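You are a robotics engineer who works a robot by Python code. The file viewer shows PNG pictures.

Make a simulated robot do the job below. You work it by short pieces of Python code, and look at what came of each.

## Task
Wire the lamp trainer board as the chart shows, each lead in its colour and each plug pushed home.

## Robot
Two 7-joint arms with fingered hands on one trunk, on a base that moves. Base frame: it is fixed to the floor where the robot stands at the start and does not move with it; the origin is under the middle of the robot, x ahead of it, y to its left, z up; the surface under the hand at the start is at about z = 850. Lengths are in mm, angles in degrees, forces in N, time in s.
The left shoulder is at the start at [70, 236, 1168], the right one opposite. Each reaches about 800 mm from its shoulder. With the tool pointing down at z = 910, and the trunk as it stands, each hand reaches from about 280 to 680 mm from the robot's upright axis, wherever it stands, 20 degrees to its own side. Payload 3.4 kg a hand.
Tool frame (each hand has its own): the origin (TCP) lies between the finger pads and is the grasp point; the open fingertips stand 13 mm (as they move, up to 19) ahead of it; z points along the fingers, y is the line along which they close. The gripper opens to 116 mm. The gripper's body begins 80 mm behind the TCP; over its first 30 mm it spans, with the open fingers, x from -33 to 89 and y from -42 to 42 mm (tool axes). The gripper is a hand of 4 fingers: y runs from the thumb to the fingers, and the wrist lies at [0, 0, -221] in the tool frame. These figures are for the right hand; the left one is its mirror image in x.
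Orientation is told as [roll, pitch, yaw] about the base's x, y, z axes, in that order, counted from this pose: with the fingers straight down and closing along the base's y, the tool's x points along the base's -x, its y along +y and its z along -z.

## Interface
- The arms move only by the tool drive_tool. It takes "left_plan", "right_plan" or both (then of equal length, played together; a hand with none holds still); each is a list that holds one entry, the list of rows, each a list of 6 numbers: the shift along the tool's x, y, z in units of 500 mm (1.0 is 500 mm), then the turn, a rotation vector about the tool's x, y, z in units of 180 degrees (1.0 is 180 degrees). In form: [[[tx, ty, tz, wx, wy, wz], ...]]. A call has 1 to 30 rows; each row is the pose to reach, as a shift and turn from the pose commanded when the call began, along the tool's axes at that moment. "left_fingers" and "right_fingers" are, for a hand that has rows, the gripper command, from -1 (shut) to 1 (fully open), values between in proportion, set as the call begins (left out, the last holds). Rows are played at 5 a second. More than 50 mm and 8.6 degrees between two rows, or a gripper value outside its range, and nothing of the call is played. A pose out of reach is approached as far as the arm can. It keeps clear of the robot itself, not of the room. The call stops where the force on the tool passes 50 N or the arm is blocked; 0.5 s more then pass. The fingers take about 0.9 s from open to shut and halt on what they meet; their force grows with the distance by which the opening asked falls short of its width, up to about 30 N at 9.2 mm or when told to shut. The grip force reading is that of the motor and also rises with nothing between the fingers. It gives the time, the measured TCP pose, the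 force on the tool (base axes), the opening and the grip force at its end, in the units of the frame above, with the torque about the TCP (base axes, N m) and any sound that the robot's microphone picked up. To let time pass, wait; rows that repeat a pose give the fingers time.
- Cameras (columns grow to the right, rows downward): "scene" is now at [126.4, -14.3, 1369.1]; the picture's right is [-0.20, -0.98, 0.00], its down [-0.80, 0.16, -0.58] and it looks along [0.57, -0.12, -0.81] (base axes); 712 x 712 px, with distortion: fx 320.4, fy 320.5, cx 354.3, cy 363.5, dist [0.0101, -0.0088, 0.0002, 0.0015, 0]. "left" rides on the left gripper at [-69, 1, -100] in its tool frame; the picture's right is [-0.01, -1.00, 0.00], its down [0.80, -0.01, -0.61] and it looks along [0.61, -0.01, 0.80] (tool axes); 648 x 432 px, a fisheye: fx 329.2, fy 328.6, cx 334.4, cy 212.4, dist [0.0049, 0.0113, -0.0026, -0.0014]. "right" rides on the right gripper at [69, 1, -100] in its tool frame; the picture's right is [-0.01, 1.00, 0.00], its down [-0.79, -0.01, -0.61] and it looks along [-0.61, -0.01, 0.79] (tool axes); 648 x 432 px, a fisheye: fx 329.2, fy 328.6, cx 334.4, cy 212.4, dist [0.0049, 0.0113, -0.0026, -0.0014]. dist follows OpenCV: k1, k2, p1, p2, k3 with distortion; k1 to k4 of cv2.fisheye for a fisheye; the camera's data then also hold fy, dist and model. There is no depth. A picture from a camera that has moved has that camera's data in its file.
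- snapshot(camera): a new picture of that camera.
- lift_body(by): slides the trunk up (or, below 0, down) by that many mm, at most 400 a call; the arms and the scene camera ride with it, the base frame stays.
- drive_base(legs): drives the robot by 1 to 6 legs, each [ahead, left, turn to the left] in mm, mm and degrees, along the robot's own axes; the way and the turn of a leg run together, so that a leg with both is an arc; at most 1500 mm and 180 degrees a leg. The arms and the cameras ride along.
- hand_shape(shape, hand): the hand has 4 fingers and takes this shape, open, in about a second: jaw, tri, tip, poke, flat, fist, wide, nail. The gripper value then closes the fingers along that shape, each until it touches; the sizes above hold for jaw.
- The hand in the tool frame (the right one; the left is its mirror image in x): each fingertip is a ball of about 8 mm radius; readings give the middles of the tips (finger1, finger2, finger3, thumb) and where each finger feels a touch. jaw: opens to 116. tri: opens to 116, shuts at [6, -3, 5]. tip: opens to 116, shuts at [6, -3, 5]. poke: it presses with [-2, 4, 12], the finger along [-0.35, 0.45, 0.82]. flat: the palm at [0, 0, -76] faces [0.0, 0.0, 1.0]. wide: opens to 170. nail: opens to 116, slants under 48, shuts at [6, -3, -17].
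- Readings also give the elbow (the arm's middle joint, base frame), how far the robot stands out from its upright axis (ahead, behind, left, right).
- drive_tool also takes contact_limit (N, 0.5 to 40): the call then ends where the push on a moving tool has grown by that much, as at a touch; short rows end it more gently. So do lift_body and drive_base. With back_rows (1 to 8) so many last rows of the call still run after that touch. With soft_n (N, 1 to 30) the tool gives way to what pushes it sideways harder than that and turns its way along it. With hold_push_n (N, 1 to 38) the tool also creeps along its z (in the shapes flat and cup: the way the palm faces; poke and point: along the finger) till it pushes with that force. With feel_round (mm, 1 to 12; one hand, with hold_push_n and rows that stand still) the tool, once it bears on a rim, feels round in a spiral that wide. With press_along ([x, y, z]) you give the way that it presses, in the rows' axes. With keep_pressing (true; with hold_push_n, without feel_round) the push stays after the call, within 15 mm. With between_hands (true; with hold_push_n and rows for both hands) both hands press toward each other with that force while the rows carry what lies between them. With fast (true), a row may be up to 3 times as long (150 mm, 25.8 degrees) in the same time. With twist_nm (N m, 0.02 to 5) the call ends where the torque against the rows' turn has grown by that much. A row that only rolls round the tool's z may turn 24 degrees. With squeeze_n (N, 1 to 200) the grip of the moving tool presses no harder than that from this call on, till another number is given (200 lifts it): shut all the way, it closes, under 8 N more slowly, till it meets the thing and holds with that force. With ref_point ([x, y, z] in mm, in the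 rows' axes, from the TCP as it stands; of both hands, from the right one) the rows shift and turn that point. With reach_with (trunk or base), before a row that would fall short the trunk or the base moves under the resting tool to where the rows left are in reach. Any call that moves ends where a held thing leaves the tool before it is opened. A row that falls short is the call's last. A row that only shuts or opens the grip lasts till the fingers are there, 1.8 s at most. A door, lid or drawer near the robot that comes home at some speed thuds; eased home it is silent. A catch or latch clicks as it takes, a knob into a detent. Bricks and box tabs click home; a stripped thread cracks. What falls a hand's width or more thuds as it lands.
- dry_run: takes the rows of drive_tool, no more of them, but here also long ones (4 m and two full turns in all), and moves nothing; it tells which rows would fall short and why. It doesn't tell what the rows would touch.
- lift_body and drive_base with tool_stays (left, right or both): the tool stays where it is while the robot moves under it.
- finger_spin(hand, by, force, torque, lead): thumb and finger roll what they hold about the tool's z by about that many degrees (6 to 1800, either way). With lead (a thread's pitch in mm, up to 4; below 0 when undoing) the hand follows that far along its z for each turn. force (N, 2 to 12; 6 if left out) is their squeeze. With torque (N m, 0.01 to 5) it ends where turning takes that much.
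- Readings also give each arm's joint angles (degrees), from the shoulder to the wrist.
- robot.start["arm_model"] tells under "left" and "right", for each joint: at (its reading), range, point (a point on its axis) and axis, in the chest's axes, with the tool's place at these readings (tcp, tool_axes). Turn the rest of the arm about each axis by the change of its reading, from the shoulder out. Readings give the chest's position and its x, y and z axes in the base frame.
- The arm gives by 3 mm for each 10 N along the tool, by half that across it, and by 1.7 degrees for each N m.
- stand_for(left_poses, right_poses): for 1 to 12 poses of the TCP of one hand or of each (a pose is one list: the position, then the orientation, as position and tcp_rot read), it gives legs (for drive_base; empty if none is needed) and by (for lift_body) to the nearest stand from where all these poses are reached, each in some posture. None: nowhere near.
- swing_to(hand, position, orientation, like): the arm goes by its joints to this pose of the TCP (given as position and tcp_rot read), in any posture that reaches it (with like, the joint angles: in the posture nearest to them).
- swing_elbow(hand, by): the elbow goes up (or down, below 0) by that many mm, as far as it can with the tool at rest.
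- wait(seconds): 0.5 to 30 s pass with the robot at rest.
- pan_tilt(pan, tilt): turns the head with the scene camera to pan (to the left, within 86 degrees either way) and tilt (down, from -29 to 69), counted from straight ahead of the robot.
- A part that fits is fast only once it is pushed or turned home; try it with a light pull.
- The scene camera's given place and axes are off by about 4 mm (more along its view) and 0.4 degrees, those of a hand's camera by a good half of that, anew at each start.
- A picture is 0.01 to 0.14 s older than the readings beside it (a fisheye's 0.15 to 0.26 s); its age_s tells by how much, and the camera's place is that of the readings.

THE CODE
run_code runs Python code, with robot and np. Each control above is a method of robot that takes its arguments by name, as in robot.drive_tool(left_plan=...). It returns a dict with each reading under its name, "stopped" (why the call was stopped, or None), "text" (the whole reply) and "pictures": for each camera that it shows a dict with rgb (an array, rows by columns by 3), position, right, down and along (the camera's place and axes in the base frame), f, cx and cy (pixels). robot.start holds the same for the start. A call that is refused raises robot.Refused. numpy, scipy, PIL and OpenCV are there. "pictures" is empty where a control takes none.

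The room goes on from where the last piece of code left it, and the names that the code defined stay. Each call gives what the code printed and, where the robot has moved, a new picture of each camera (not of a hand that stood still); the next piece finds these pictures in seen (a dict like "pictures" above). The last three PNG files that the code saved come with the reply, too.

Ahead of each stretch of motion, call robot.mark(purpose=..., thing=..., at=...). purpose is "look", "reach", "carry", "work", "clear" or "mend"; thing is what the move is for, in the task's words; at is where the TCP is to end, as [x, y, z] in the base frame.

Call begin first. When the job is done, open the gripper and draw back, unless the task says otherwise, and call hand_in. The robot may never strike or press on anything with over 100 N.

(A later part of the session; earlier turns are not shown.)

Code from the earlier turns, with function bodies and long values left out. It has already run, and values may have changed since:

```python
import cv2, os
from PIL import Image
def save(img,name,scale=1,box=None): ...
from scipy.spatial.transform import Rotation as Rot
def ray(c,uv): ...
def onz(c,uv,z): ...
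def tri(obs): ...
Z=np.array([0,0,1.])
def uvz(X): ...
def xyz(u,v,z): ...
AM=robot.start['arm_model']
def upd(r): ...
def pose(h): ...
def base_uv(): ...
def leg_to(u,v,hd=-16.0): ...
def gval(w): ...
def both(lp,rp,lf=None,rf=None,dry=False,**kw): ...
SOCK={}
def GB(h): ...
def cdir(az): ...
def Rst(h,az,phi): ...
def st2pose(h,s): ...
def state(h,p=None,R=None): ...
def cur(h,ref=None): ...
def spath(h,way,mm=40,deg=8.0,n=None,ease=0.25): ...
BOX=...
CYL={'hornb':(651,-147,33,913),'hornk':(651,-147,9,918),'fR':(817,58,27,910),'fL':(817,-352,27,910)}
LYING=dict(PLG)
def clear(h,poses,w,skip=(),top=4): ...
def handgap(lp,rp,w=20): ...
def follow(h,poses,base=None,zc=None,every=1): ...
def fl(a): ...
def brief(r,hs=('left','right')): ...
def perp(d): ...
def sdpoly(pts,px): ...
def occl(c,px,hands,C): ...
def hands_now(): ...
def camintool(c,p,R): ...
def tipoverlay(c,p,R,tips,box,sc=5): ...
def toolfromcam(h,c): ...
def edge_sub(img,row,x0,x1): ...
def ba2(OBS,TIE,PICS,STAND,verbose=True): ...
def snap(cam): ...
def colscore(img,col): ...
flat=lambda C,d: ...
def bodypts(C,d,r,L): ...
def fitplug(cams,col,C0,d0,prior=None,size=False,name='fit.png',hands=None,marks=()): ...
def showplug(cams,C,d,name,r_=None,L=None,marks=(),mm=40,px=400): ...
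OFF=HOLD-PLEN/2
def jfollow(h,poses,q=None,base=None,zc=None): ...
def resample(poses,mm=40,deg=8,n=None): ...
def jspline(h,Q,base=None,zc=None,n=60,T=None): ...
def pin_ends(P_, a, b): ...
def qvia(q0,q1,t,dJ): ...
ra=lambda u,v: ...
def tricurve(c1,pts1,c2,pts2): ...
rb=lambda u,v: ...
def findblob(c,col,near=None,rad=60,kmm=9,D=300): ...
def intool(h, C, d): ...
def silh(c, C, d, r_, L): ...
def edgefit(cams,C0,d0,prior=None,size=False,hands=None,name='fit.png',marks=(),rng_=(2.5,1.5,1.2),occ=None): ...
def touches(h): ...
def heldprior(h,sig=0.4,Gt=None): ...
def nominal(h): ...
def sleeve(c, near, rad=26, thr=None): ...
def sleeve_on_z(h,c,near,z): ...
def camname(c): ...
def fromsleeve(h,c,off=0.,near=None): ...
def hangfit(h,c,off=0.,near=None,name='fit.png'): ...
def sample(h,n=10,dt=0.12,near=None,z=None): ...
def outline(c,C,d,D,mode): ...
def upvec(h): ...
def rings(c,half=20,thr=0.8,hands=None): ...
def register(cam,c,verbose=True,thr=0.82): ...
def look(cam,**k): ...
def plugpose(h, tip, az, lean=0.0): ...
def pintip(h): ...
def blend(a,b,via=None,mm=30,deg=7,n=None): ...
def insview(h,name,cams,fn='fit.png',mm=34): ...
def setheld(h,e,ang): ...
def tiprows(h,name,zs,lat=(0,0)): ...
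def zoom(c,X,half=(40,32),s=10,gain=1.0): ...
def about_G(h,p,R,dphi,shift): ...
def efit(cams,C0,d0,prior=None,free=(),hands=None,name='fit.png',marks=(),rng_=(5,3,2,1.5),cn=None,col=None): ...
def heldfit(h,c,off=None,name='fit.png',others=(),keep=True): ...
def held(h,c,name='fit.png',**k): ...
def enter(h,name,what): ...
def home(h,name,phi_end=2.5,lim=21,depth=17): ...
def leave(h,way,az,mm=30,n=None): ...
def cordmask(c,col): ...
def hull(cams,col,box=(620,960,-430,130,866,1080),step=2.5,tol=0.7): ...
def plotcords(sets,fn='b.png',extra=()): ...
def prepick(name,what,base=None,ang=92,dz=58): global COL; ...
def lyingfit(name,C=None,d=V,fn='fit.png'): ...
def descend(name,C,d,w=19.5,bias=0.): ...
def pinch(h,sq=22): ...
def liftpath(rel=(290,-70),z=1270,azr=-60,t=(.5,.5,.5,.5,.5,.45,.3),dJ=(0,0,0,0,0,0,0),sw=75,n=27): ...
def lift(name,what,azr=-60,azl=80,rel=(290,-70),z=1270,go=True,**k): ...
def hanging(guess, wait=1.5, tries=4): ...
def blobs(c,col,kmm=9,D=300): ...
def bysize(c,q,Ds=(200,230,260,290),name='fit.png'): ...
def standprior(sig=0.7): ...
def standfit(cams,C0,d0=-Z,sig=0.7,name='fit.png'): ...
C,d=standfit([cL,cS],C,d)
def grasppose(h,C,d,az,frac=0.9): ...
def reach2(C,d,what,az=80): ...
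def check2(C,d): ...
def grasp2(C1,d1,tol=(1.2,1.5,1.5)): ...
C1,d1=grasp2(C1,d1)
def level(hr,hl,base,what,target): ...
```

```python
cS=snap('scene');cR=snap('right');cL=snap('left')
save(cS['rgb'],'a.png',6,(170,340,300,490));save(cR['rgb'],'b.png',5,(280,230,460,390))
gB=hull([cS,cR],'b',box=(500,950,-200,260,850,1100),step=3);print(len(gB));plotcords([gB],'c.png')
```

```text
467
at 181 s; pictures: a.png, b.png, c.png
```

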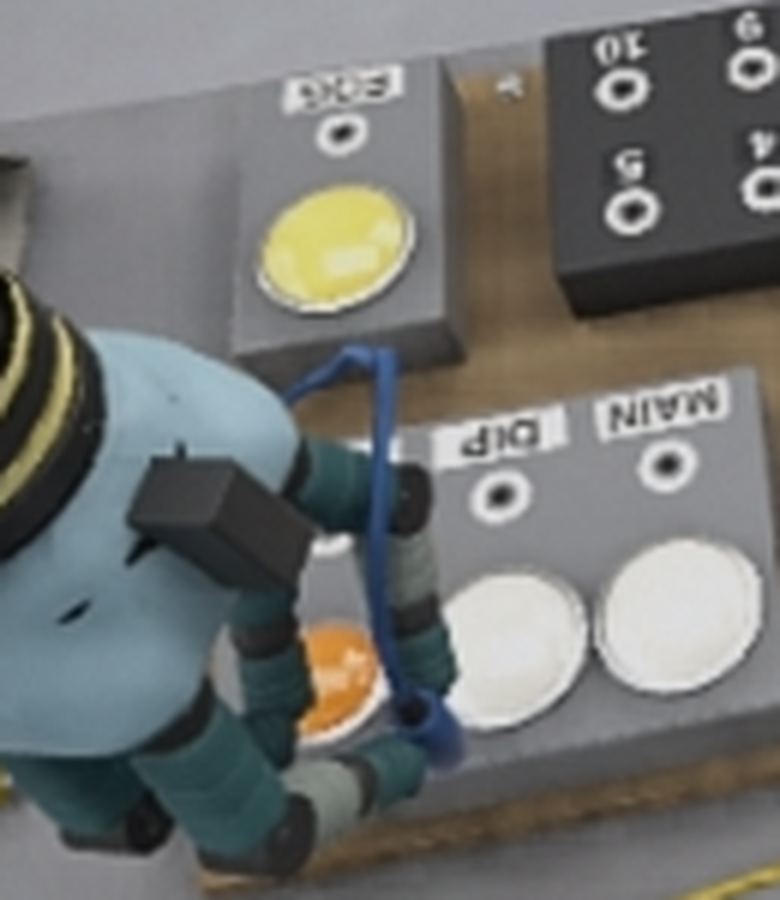

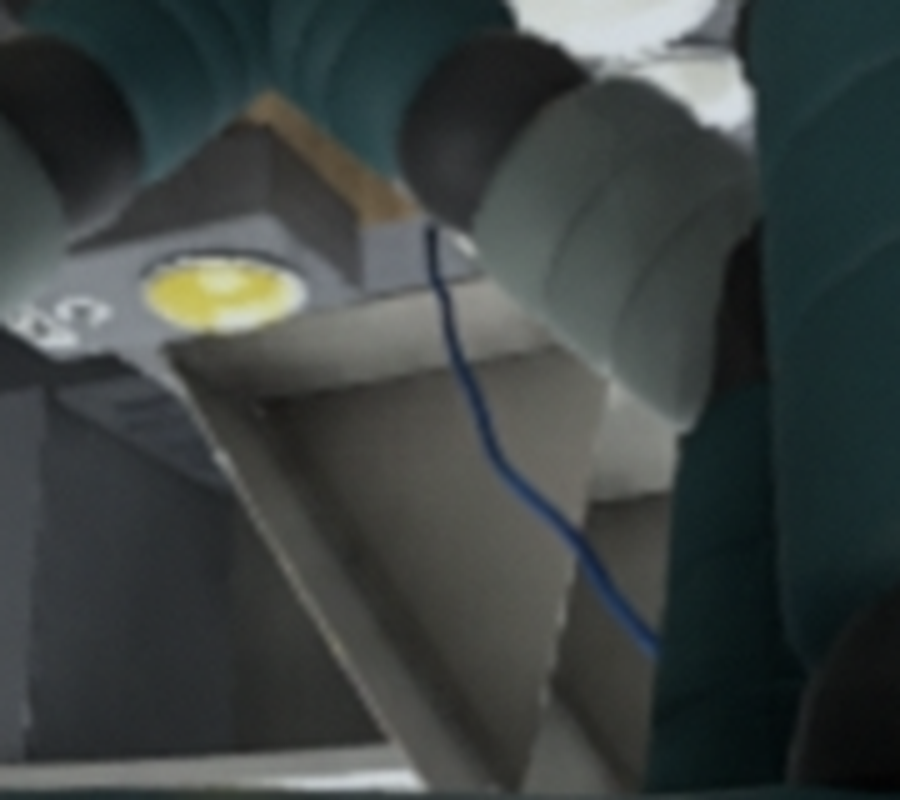

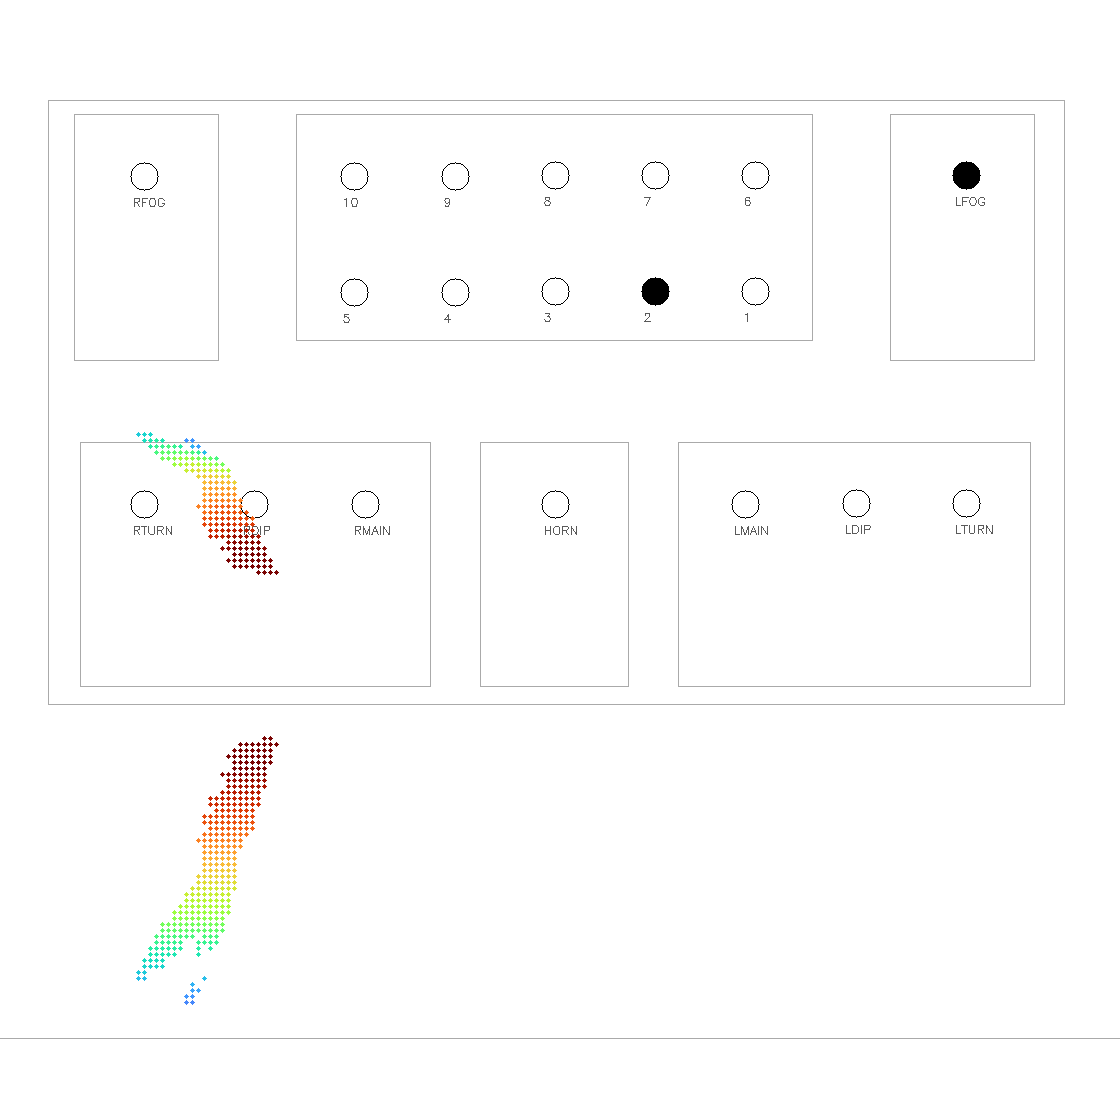

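```python
cS=snap('scene'); cL=snap('left'); cR=snap('right')
save(cS['rgb'],'s.png',2)
save(cL['rgb'],'l.png',2)
save(cR['rgb'],'r.png',2)
import inspect
names=[k for k,v in globals().items() if callable(v) and getattr(v,'__module__',None) in (None,'__main__','builtins') or (hasattr(v,'__code__') and v.__code__.co_filename.startswith('<'))]
print(names)
```

```text
['save', 'Kmat', 'Rcam', 'ray', 'proj', 'onz', 'tri', 'sa', 'sb', 'rc', 'uvz', 'xyz', 'topview', 'rpy2R', 'R2rpy', 'fk', 'upd', 'pose', 'base_uv', 'leg_to', 'seg', 'torows', 'Ruv', 'virt', 'planeview', 'gval', 'pad', 'both', 'patch', 'ringfind', 'collect', 'corrected', 'ba', 'snap', 'cmask', 'plugblob', 'chestT', 'ik', 'sgn', 'Rhold', 'GB', 'sweep', 'totool', 'postures', 'ik_sw', 'cdir', 'inspose', 'gridview', 'Rst', 'st2pose', 'state', 'near_az', 'cur', 'spath', 'handspheres', 'sdbox', 'sdcyl', 'scene_d', 'clear', 'handgap', 'follow', 'track', 'basenow', 'jpath', 'fl', 'swing', 'brief', 'perp', 'cylpts', 'sdpoly', 'colscore', 'occl', 'hands_now', 'fitplug', 'showplug', 'camintool', 'tipoverlay', 'toolfromcam', 'edge_sub', 'ba2', 'flat', 'bodypts', 'jfollow', 'resample', 'lift', 'jspline', 'pin_ends', 'qvia', 'ra', 'rb', 'tricurve', 'findblob', 'intool', 'silh', 'edgefit', 'touches', 'heldprior', 'nominal', 'sleeve', 'sleeve_on_z', 'camname', 'outline', 'efit', 'fromsleeve', 'hangfit', 'sample', 'upvec', 'heldfit', 'rings', 'register', 'look', 'plugpose', 'pintip', 'blend', 'insview', 'setheld', 'tiprows', 'zoom', 'about_G', 'held', 'enter', 'home', 'leave', 'cordmask', 'hull', 'plotcords', 'prepick', 'lyingfit', 'descend', 'pinch', 'liftpath', 'hanging', 'blobs', 'bysize', 'standprior', 'standfit', 'grasppose', 'reach2', 'check2', 'grasp2', 'level']
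at 181 s; pictures: s.png, l.png, r.png
```

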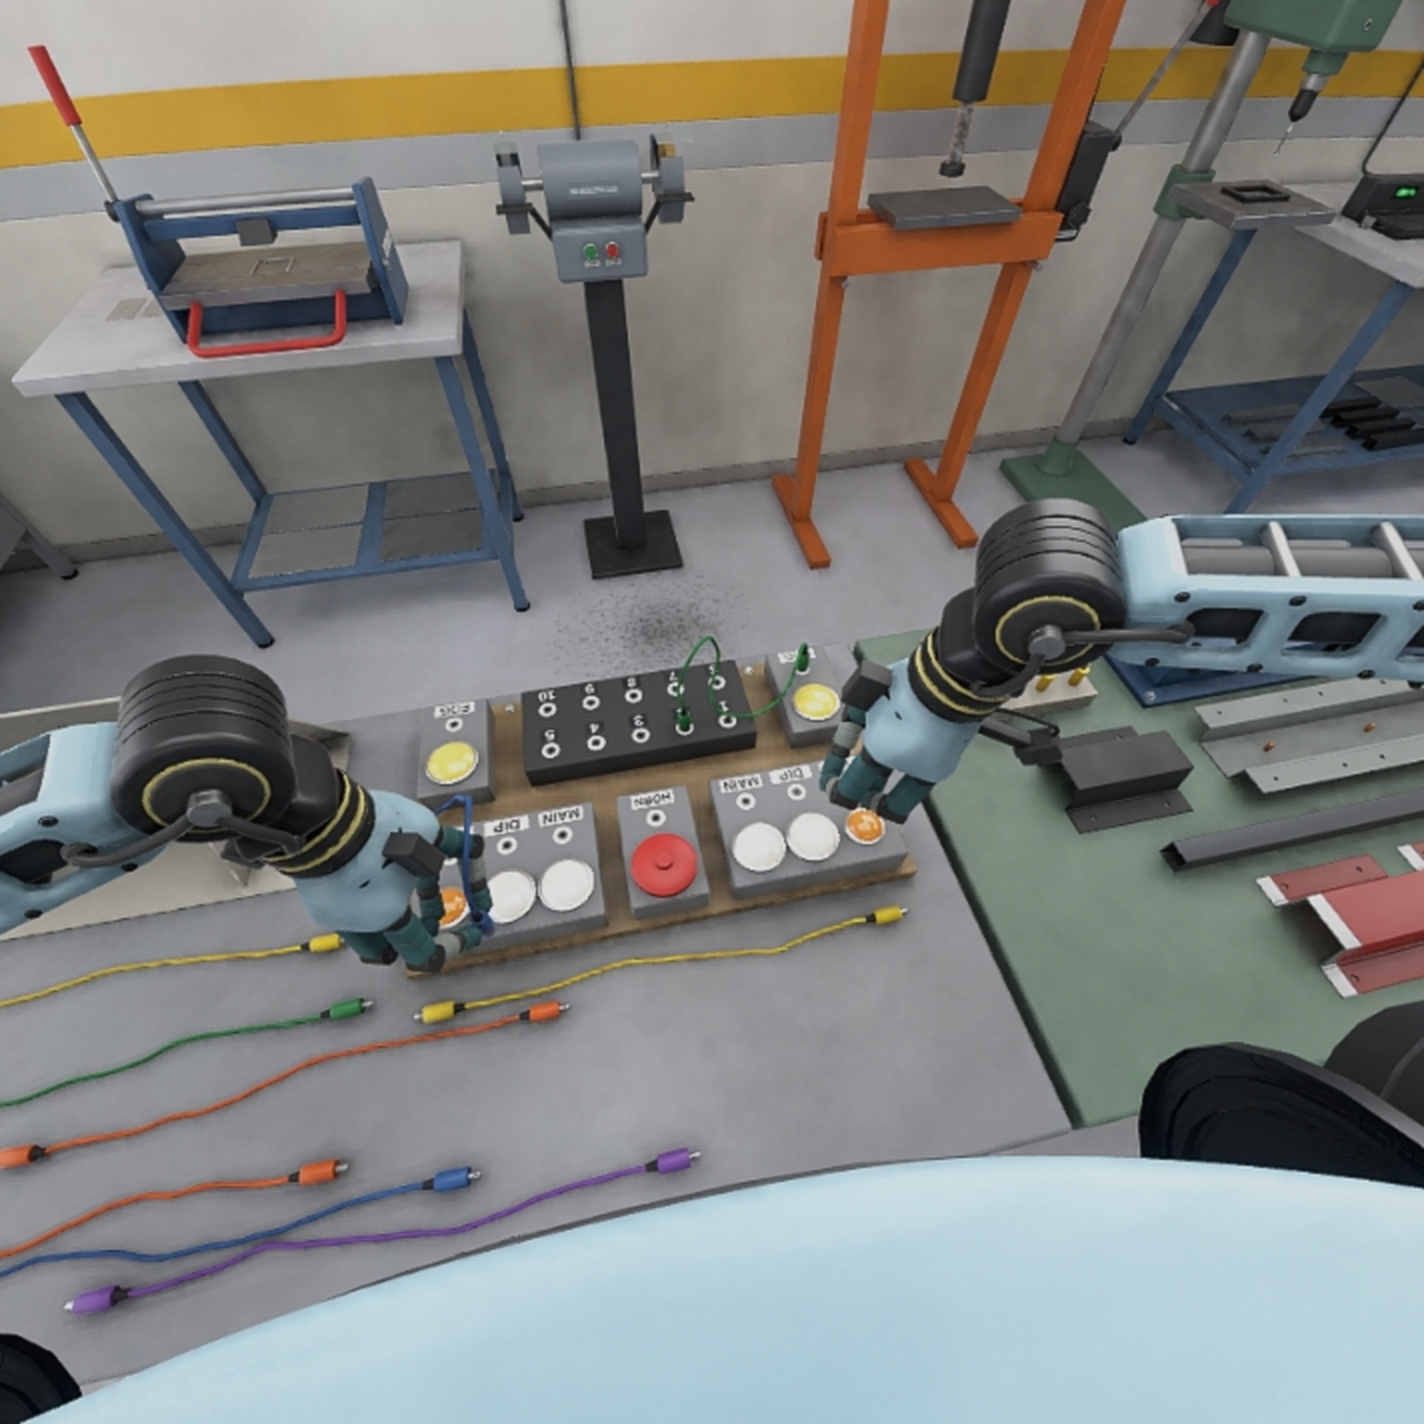

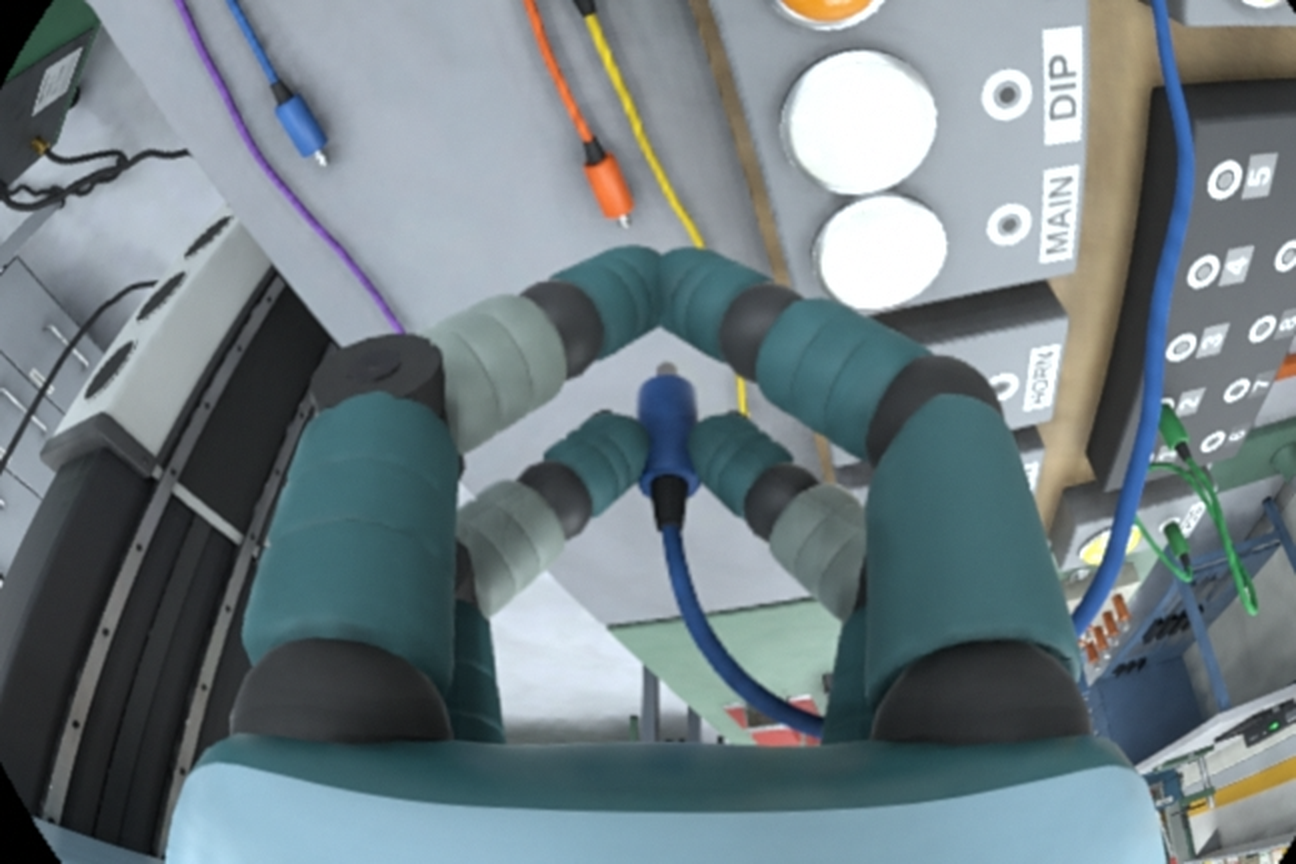

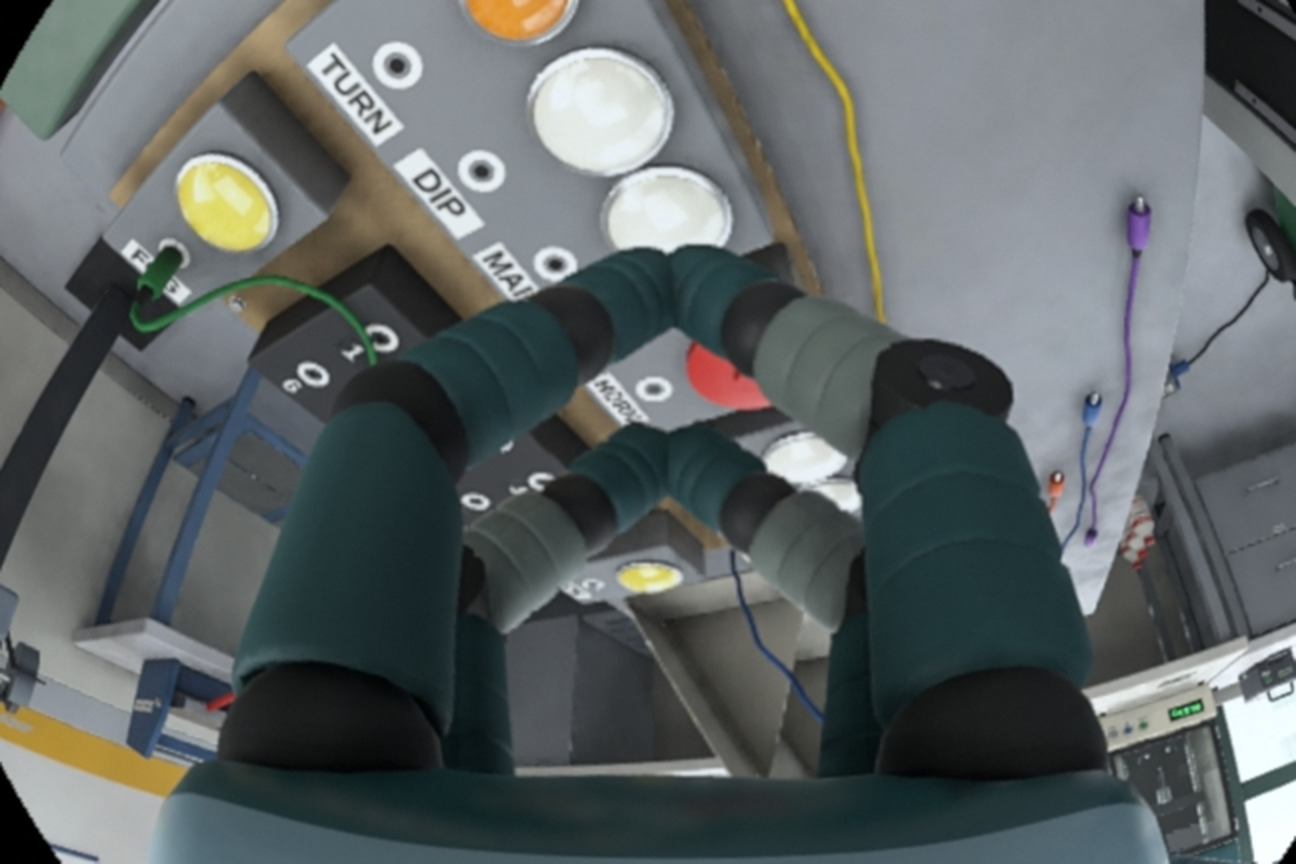

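```python
print({k:np.round(v,1).tolist() for k,v in SOCK.items()})
print(BOX,CYL)
print({k:np.round(v,1).tolist() for k,v in LYING.items()})
print({h:np.array(AM[h]['range']).tolist() for h in AM})
```

```text
{'1': [814.1, -247.9, 900.5], '6': [872.2, -247.9, 900.4], '2': [814.0, -197.7, 900.4], '7': [872.1, -197.8, 900.4], '3': [814.0, -147.7, 900.4], '8': [872.1, -147.7, 900.3], '4': [813.9, -97.7, 900.4], '9': [872.0, -97.6, 900.4], '5': [813.9, -47.5, 900.4], '10': [871.9, -47.5, 900.4], 'RTURN': [707.7, 57.7, 900.4], 'RDIP': [707.7, 2.6, 900.4], 'RMAIN': [707.8, -52.5, 900.5], 'HORN': [707.7, -147.7, 900.6], 'LMAIN': [707.9, -243.0, 900.6], 'LDIP': [708.0, -298.1, 900.7], 'LTURN': [708.1, -353.2, 900.7], 'RFOG': [871.8, 57.7, 900.4], 'LFOG': [872.2, -353.2, 900.5]}
{'table': (367, 915, -440, 655, 800, 849.5), 'bench': (360, 930, -1500, -450, 800, 853.0), 'plate': (608, 910, -402, 106, 800, 866), 'hlR': (617, 739, -85, 90, 800, 901), 'horn': (617, 739, -184, -110, 800, 901), 'hlL': (617, 739, -385, -209, 800, 901), 'fuse': (790, 903, -276, -18, 800, 901), 'fogR': (780, 903, 21, 93, 800, 901), 'fogL': (780, 903, -387, -315, 800, 901), 'standplate': (728, 915, 194, 610, 800, 855)} {'hornb': (651, -147, 33, 913), 'hornk': (651, -147, 9, 918), 'fR': (817, 58, 27, 910), 'fL': (817, -352, 27, 910), 'lamp58': (651, 58, 26, 909), 'lamp3': (651, 3, 26, 909), 'lamp-52': (651, -52, 26, 909), 'lamp-242': (651, -242, 26, 909), 'lamp-297': (651, -297, 26, 909), 'lamp-352': (651, -352, 26, 909)}
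{'yA_L': [673.7, 621.0, 858.3], 'yA_R': [661.2, 187.8, 858.6], 'gA_L': [579.2, 593.9, 858.4], 'gA_R': [594.2, 161.0, 858.4], 'oA_L': [536.2, 412.0, 858.5], 'oA_R': [536.4, -21.5, 858.8], 'oB_L': [475.9, 598.9, 858.4], 'oB_R': [470.8, 165.2, 858.9], 'bB_L': [443.9, 496.9, 858.5], 'bB_R': [443.4, 63.4, 858.6], 'p_L': [419.3, 321.1, 858.5], 'p_R': [418.7, -112.6, 858.6], 'yB_L': [574.3, 76.8, 858.6], 'yB_R': [576.2, -358.2, 858.7]}
{'left': [[-66.0, 170.0], [-23.0, 147.0], [-147.0, 147.0], [2.0, 144.0], [-164.0, 164.0], [-115.0, 115.0], [-172.0, 172.0]], 'right': [[-66.0, 170.0], [-23.0, 147.0], [-147.0, 147.0], [2.0, 144.0], [-164.0, 164.0], [-115.0, 115.0], [-172.0, 172.0]]}
at 181 s; pictures: none, as the robot has not moved
```

```python
sl=cur('left',70);sr=cur('right',-115)
LYING['oA_L']=np.array([528,411,858.5])
wl=[sl,[612,25,1130,68,3],[615,25,1262,62,2],[575,-45,1280,60,1],[552,-75,1262,60,0]]
lp=spath('left',wl,mm=20,deg=6)
wr=[sr,[560,-260,1010,-108,0],[492,-200,935,-100,0]]
rp=[pose('right')]*(len(lp)-12)+spath('right',wr,n=12)
print(len(lp),follow('left',lp),follow('right',rp))
print(clear('left',lp,14),clear('right',rp,25),handgap(lp,rp))
print(both(lp,rp,dry=True))
tg=st2pose('right',[507,-100,879,-100,0]);print(follow('right',rp+[tg]))
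```

```text
20 end q [ 93.  35. -56. 120. -60. 106.  65.] elbow [ 575.  252. 1318.] maxerr 0.0 min margin 0 low elbow 1220 end q [ 111.   29. -147.  144. -130.   37.  134.] elbow [ 575. -475. 1352.] maxerr 25.2 min margin 0 low elbow 1317
[(111.6, 'lamp58', 'Atip', 0), (112.3, 'lamp3', 'Atip', 0), (118.8, 'hlR', 'Atip', 0), (123.1, 'chart', 'cam', 3)] [(67.7, 'table', 'Atip', 19), (98.0, 'hlL', 'Btip', 16), (98.3, 'lamp-297', 'Atip', 13), (98.7, 'lamp-242', 'Btip', 14)] (170, 'Btip', 'wrist', 19)
right hand would fall short: row 11, 12, 13, 14, 15, 16, 17, 18, 19, 20 (row 11: joint 4 at its end (1 is at the shoulder); short by 9.0 mm and 1.0 degrees; the last pose is in reach with the trunk moved by 50.0 mm; with reach_with the robot looks for a place from which the rows are in reach)
left fingertips at the last pose, as now bent (base frame): [[533.0, -194.0, 1254.0], [504.0, -216.0, 1263.0], [519.0, -232.0, 1263.0], [540.0, -201.0, 1254.0]]
right fingertips at the last pose, as now bent (base frame): [[396.0, -358.0, 924.0], [413.0, -326.0, 938.0], [421.0, -330.0, 938.0], [405.0, -362.0, 926.0]]
end q [  93.   10. -135.  127. -133.   44.  145.] elbow [ 609. -384. 1282.] maxerr 25.2 min margin 0 low elbow 1282
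at 181 s; pictures: scene
```

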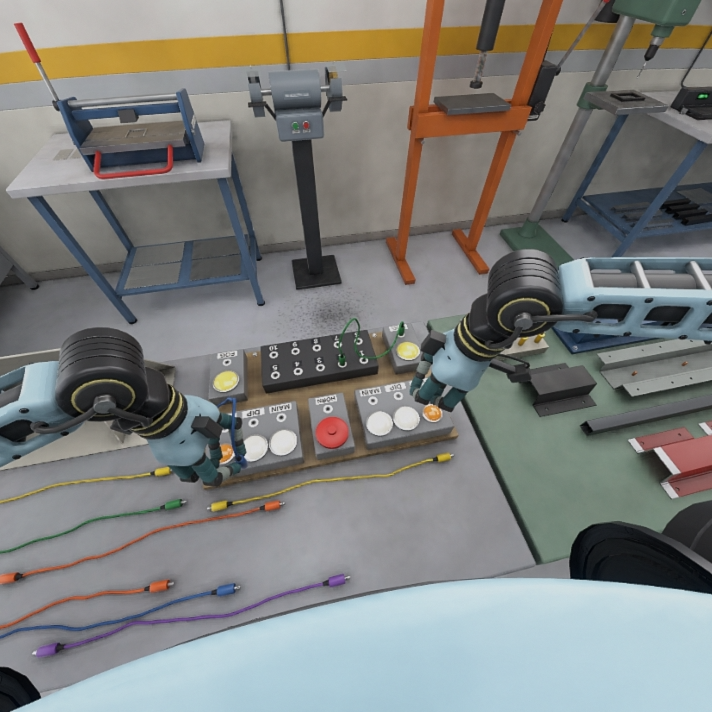

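```python
wl=[sl,[612,25,1130,68,3],[615,25,1262,62,2],[580,-40,1280,60,1],[556,-65,1262,60,0]]
lp=spath('left',wl,mm=20,deg=6)
wr=[sr,[590,-240,1000,-95,0],[527,-175,930,-80,0]]
rp=[pose('right')]*(len(lp)-12)+spath('right',wr,n=12)
print(len(lp),follow('left',lp),follow('right',rp))
for q,e,el in jfollow('left',lp)[::3]: print(q.round(),round(e,1),el.round())
print(clear('left',lp,14),clear('right',rp,25),handgap(lp,rp))
print(both(lp,rp,dry=True))
tg=st2pose('right',[510,-90,879,-80,0]);print(follow('right',rp+[tg]))
```

```text
20 end q [ 93.  37. -55. 120. -60. 106.  64.] elbow [ 571.  260. 1315.] maxerr 0.0 min margin 0 low elbow 1220 end q [  94.   41. -128.  136. -114.   49.   89.] elbow [ 557. -519. 1287.] maxerr 0.0 min margin 6 low elbow 1287
[ 61.  60. -68. 133. -95.  88.  51.] 0.0 [ 485.  340. 1220.]
[ 67.  61. -62. 131. -85.  94.  48.] 0.0 [ 487.  343. 1239.]
[ 74.  59. -58. 127. -77. 101.  47.] 0.0 [ 500.  337. 1257.]
[ 81.  55. -54. 122. -70. 108.  47.] 0.0 [ 517.  325. 1276.]
[ 88.  50. -52. 114. -64. 115.  47.] 0.0 [ 534.  309. 1299.]
[ 93.  42. -53. 114. -60. 113.  54.] 0.0 [ 556.  281. 1315.]
[ 93.  37. -55. 119. -59. 108.  63.] 0.0 [ 570.  261. 1318.]
[(111.2, 'lamp58', 'Atip', 0), (111.9, 'lamp3', 'Atip', 0), (118.4, 'hlR', 'Atip', 0), (123.0, 'chart', 'cam', 3)] [(53.6, 'hlL', 'Atip', 17), (55.2, 'lamp-242', 'Atip', 16), (61.0, 'horn', 'Afin', 19), (62.7, 'table', 'Atip', 19)] (145, 'Btip', 'wrist', 19)
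every row is in reach
left fingertips at the last pose, as now bent (base frame): [[540.0, -185.0, 1254.0], [510.0, -208.0, 1263.0], [525.0, -224.0, 1263.0], [547.0, -192.0, 1254.0]]
right fingertips at the last pose, as now bent (base frame): [[449.0, -349.0, 919.0], [453.0, -313.0, 933.0], [462.0, -314.0, 933.0], [458.0, -350.0, 921.0]]
end q [  81.   20. -123.  122. -122.   51.  102.] elbow [ 595. -428. 1230.] maxerr 0.0 min margin 6 low elbow 1230
at 181 s; pictures: scene
```

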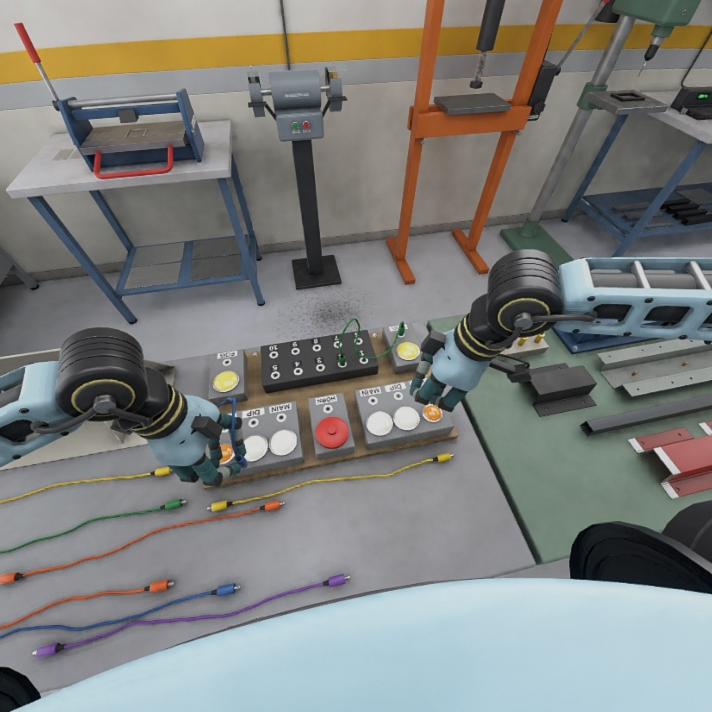

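```python
wl=[sl,[606,22,1130,68,3],[596,15,1250,63,1],[575,-35,1272,60,0],[556,-65,1255,60,0]]
lp=spath('left',wl,mm=17,deg=6)
wr=[sr,[590,-250,1000,-95,0],[530,-185,930,-80,0]]
rp=[pose('right')]*(len(lp)-12)+spath('right',wr,n=12)
print(len(lp),follow('left',lp),follow('right',rp))
robot.mark(purpose='mend',thing='loose plug of the blue lead',at=fl(rp[-1][0]))
r=both(lp,rp,lf=-1,rf=gval(25),squeeze_n=8);brief(r)
print(touches('left'))
```

```text
21 end q [ 91.  37. -55. 121. -61. 106.  64.] elbow [ 571.  261. 1310.] maxerr 0.0 min margin 3 low elbow 1219 end q [  95.   44. -128.  136. -113.   49.   86.] elbow [ 549. -529. 1288.] maxerr 0.0 min margin 5 low elbow 1288
stopped None clock 185.9 base [ 266.5 -118.5  -16.3] chest z 1288.5
left [ 555.5  -63.7 1256.1   60.     0.1] F [ 0.9 -0.  -0.8] w 2.7 g 8.0 q [99.2, 40.2, -62.6, 121.6, -57.2, 100.7, 61.0] el [ 558.  274. 1338.] tips [[-18.4, 6.2, 3.4], [18.7, 10.0, 4.2], [19.3, -13.1, 5.5], [-19.0, -5.3, 3.9]]
right [ 531.3 -183.3  930.7  -80.     0.1] F [-0.6  0.4 -0.2] w 24.0 g 0.2 q [92.2, 45.4, -125.7, 136.3, -113.5, 51.1, 84.7] el [ 542. -533. 1279.] tips [[18.6, 19.4, 4.8], [-18.9, 19.3, 4.3], [-18.6, -20.0, 5.4], [18.9, -19.7, 4.7]]
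  > left_touch: [-, [19.8, 4.9, 5.4], [21.3, -7.8, 5.1], -]
  > stops so far: 1
[None, array([19.8,  4.9,  5.4]), array([21.3, -7.8,  5.1]), None]
at 186 s; pictures: scene, right, left
```

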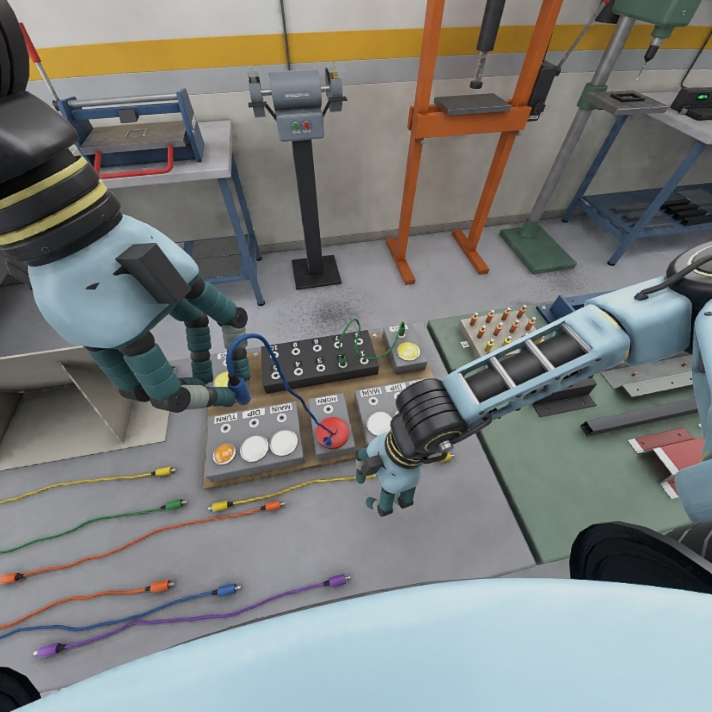

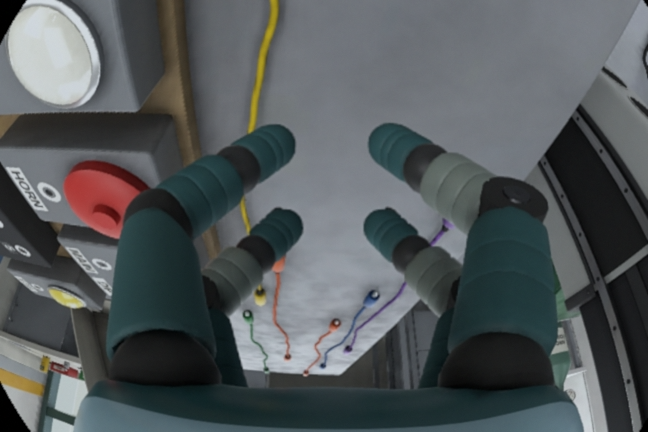

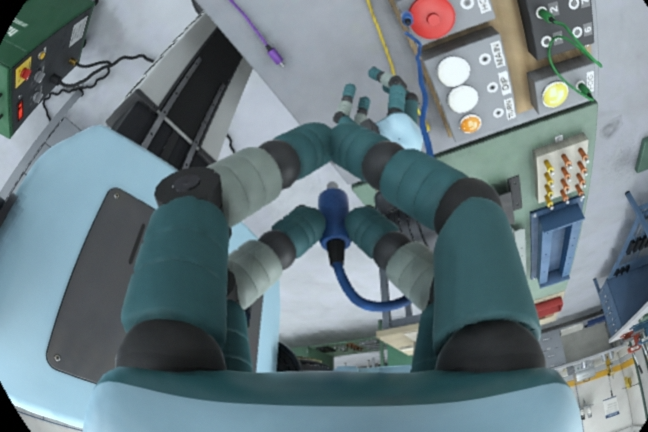

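```python
cS=snap('scene');cL=snap('left');cR=snap('right')
Image.fromarray(np.hstack([zoom(cS,cS['position']+ray(cS,(328,438))*500,(40,40),8),zoom(cL,cL['position']+ray(cL,(408,40))*400,(40,40),8)])).save('a.png')
print(blobs(cS,'b',7,550),blobs(cL,'b',7,420))
held('left',cL)
```

```text
[([175.7, 126.3], 1110), ([83.8, 116.8], 885), ([633.9, 203.2], 4370), ([133.4, 157.4], 862), ([89.6, 157.3], 26), ([241.1, 197.8], 307), ([240.9, 248.9], 1487), ([708.1, 188.1], 51), ([666.7, 215.5], 74), ([188.1, 246.7], 64), ([562.1, 307.6], 629), ([707.0, 298.0], 17), ([696.2, 307.8], 111), ([236.8, 352.0], 369), ([266.6, 370.4], 251), ([240.4, 390.3], 372), ([300.1, 476.3], 92), ([603.0, 533.0], 17), ([642.1, 574.9], 2160), ([225.7, 589.7], 216), ([187.6, 598.2], 218), ([108.5, 621.3], 452), ([44.0, 627.0], 47), ([23.0, 629.0], 17), ([7.9, 677.6], 28), ([21.3, 694.2], 559), ([0.9, 710.3], 7)] [([343.7, 1.5], 23), ([351.0, 0.6], 11), ([365.0, 0.6], 11), ([388.1, 88.2], 1004), ([334.0, 217.2], 1469), ([626.0, 277.0], 3502), ([554.8, 240.2], 3325), ([431.8, 237.6], 185), ([362.2, 293.1], 991), ([641.7, 326.4], 89)]
left held: off -2.3 [-2.8 -1.  -1.8] [-0.9  3.2] ([27], 15.6)
at 190 s; pictures: a.png, fit.png
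```

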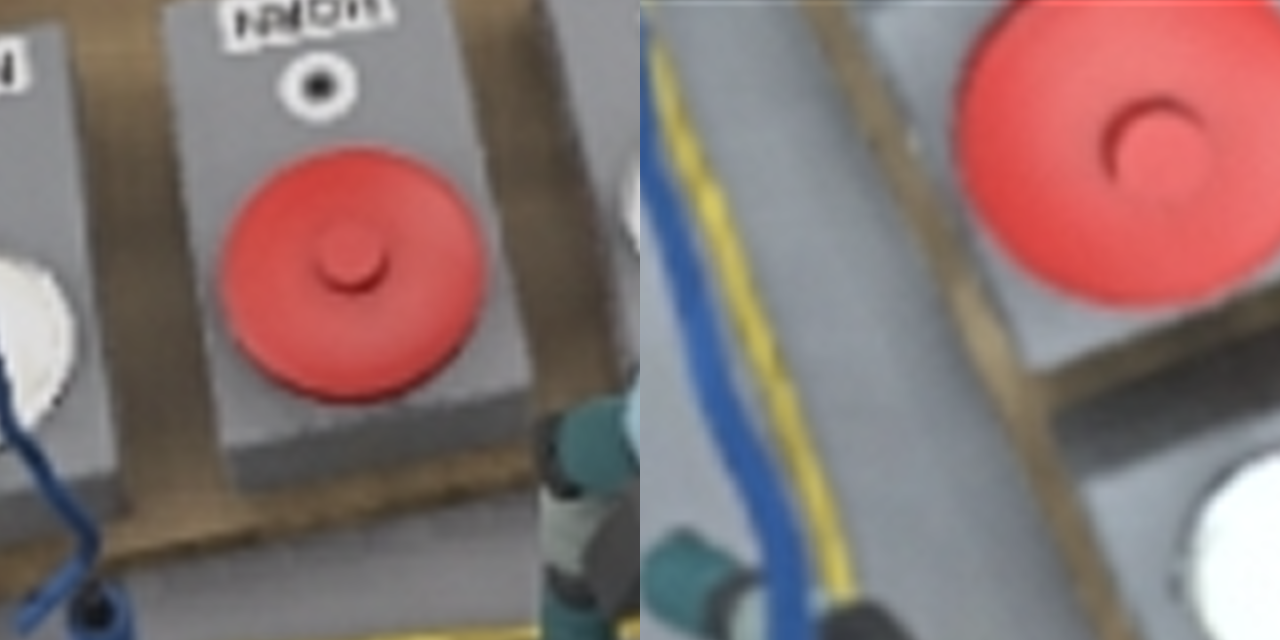

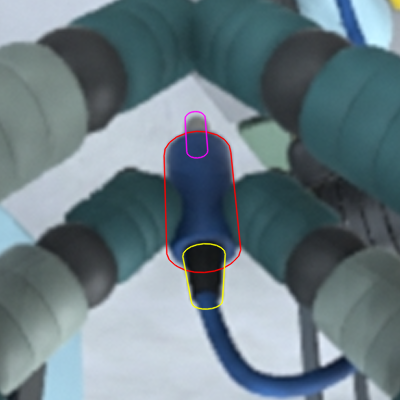

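```python
ims=[];obs=[]
for k in range(4):
    r=upd(robot.wait(seconds=0.5));cS=snap('scene');cR=snap('right');cL=snap('left')
    ims.append(np.vstack([cv2.resize(cS['rgb'][380:540,230:390],None,fx=2.5,fy=2.5,interpolation=cv2.INTER_CUBIC),cv2.resize(cR['rgb'],(400,267)),cv2.resize(cL['rgb'],(400,267))]))
    obs.append((r['clock'],cS,cR,cL))
    print(r['clock'],[b for b in blobs(cS,'b',7,550) if 250<b[0][0]<380 and 400<b[0][1]<560],touches('left'))
Image.fromarray(np.hstack(ims)).save('a.png')
```

```text
194.3 [([291.1, 475.7], 74)] [None, array([19.7,  5.2,  4.9]), array([21.2, -8.2,  4.8]), None]
195.5 [([292.0, 471.3], 69)] [None, array([20. ,  4.5,  4.3]), array([21.1, -7.5,  4.8]), None]
196.6 [([293.3, 469.5], 61)] [None, array([20.1,  4.5,  4.9]), array([21.5, -7.4,  4.7]), None]
197.8 [([294.4, 467.9], 74)] [None, array([20.4,  4.8,  5. ]), array([21.2, -7.9,  4.7]), None]
at 198 s; pictures: scene, a.png
```

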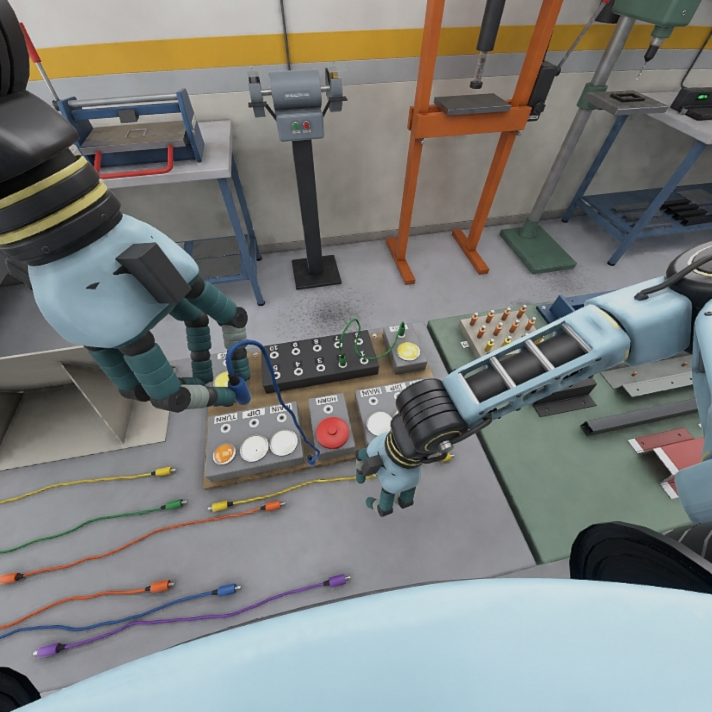

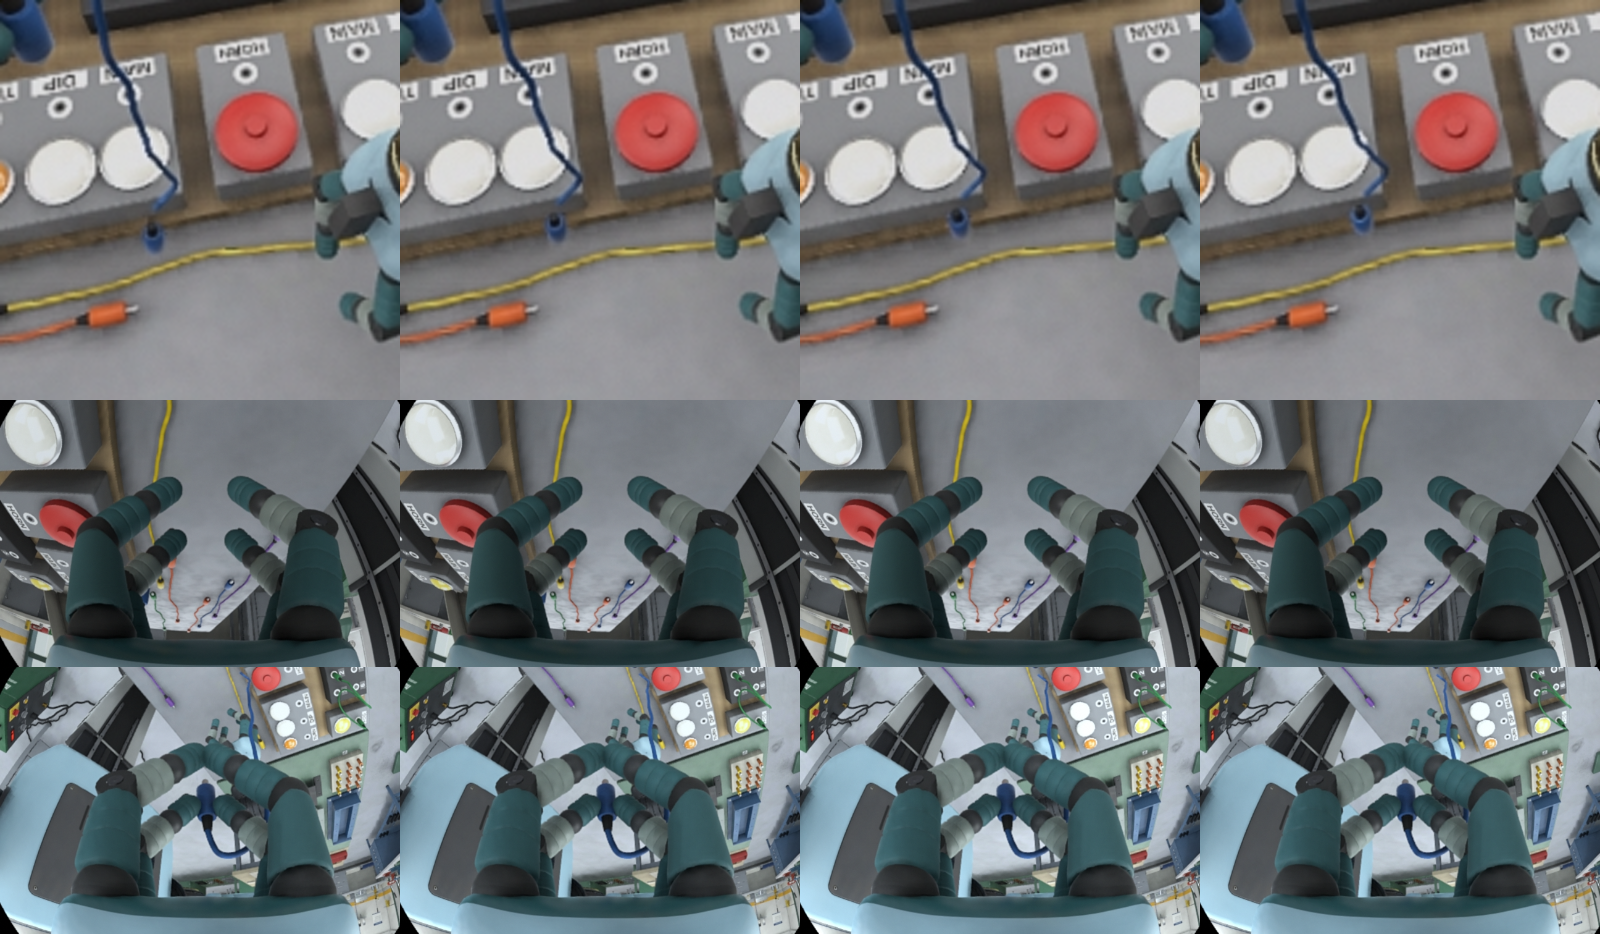

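```python
r=upd(robot.wait(seconds=1.0));cS=snap('scene');cR=snap('right');cL=snap('left')
print(r['clock']);bl=[b for b in blobs(cS,'b',7,550) if 250<b[0][0]<380 and 400<b[0][1]<560];print(bl)
for q in [(294.4,467.9)]+[b[0] for b in bl]: print(q,uvz(onz(cS,q,903)))
Image.fromarray(np.hstack([cv2.resize(cS['rgb'][380:540,230:390],None,fx=2.7,fy=2.7,interpolation=cv2.INTER_CUBIC),cR['rgb'],cL['rgb']])).save('a.png')
```

```text
203.1
[([303.9, 476.1], 61)]
(294.4, 467.9) [599.6 -68.8 903. ]
[303.9, 476.1] [581.4 -84.  903. ]
at 204 s; pictures: scene, a.png
```

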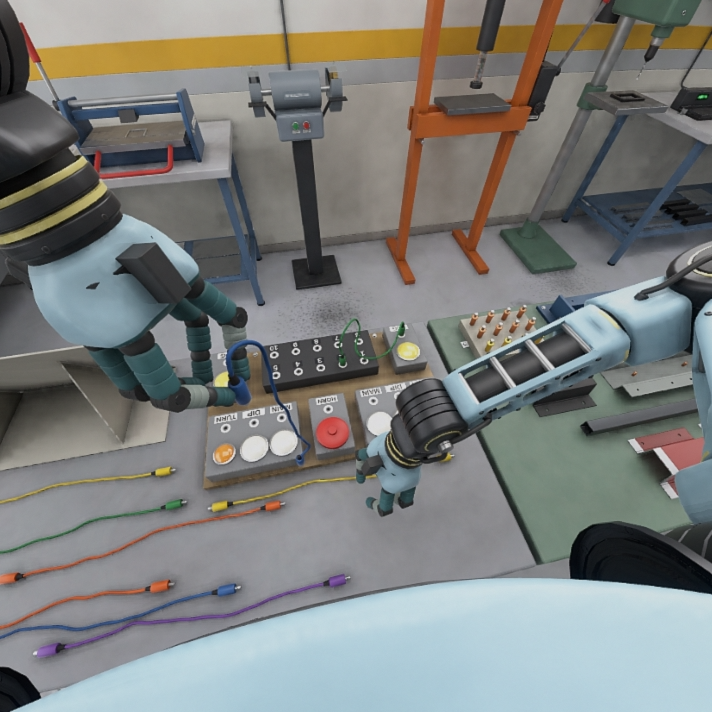

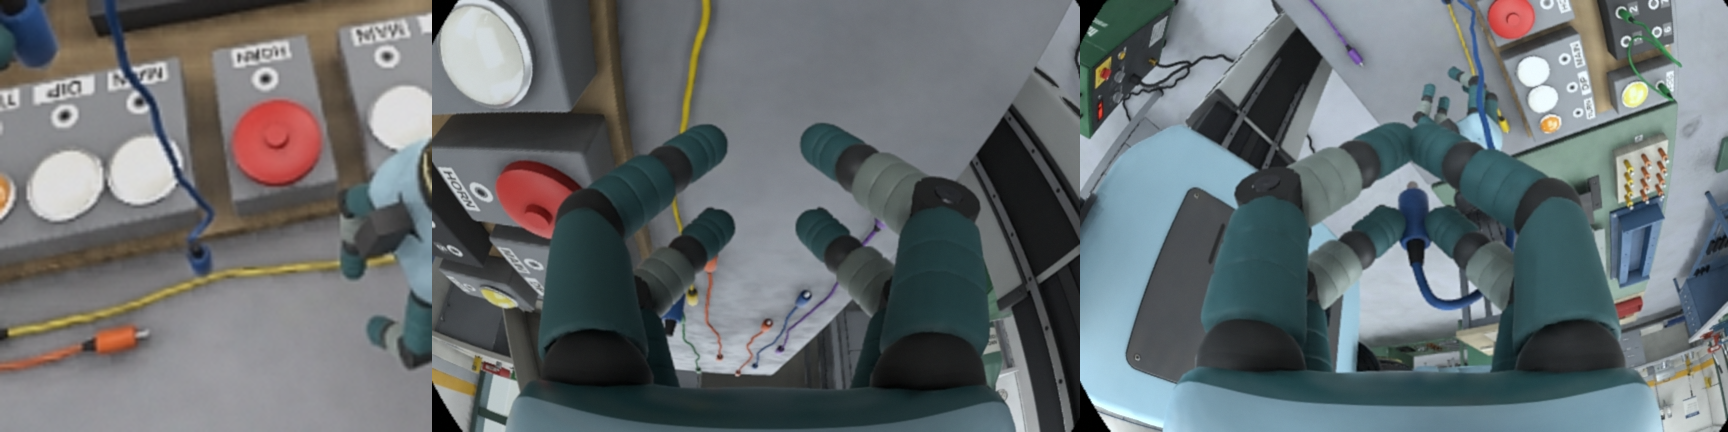

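```python
Image.fromarray(np.hstack([zoom(cR,cR['position']+ray(cR,(241,318))*200,(30,30),10,1.4),zoom(cL,cL['position']+ray(cL,(390,20))*400,(30,30),10)])).save('a.png')
X,e=tri([(cS,(303.9,476.1)),(cR,(239,314))]);print(uvz(X),e)
sl=cur('left',60);print(sl)
lp=spath('left',[sl,[500,-80,1250,57,0]],n=6)+[st2pose('left',[500,-80,z,57,0]) for z in (1242,1234,1228,1225,1225)]
print(follow('left',lp),handgap(lp,[pose('right')]*len(lp)));print(both(lp,None,dry=True).split('\n')[0])
```

```text
[574.5 -87.  937.2] [2.4395069717195432, 5.955310499019726]
[ 555.2  -63.8 1256.    59.9    0.2]
end q [ 98.  39. -64. 133. -57.  94.  68.] elbow [ 563.  269. 1332.] maxerr 0.0 min margin 11 low elbow 1332 (120, 'Btip', 'wrist', 9)
every row is in reach
at 207 s; pictures: scene, a.png
```

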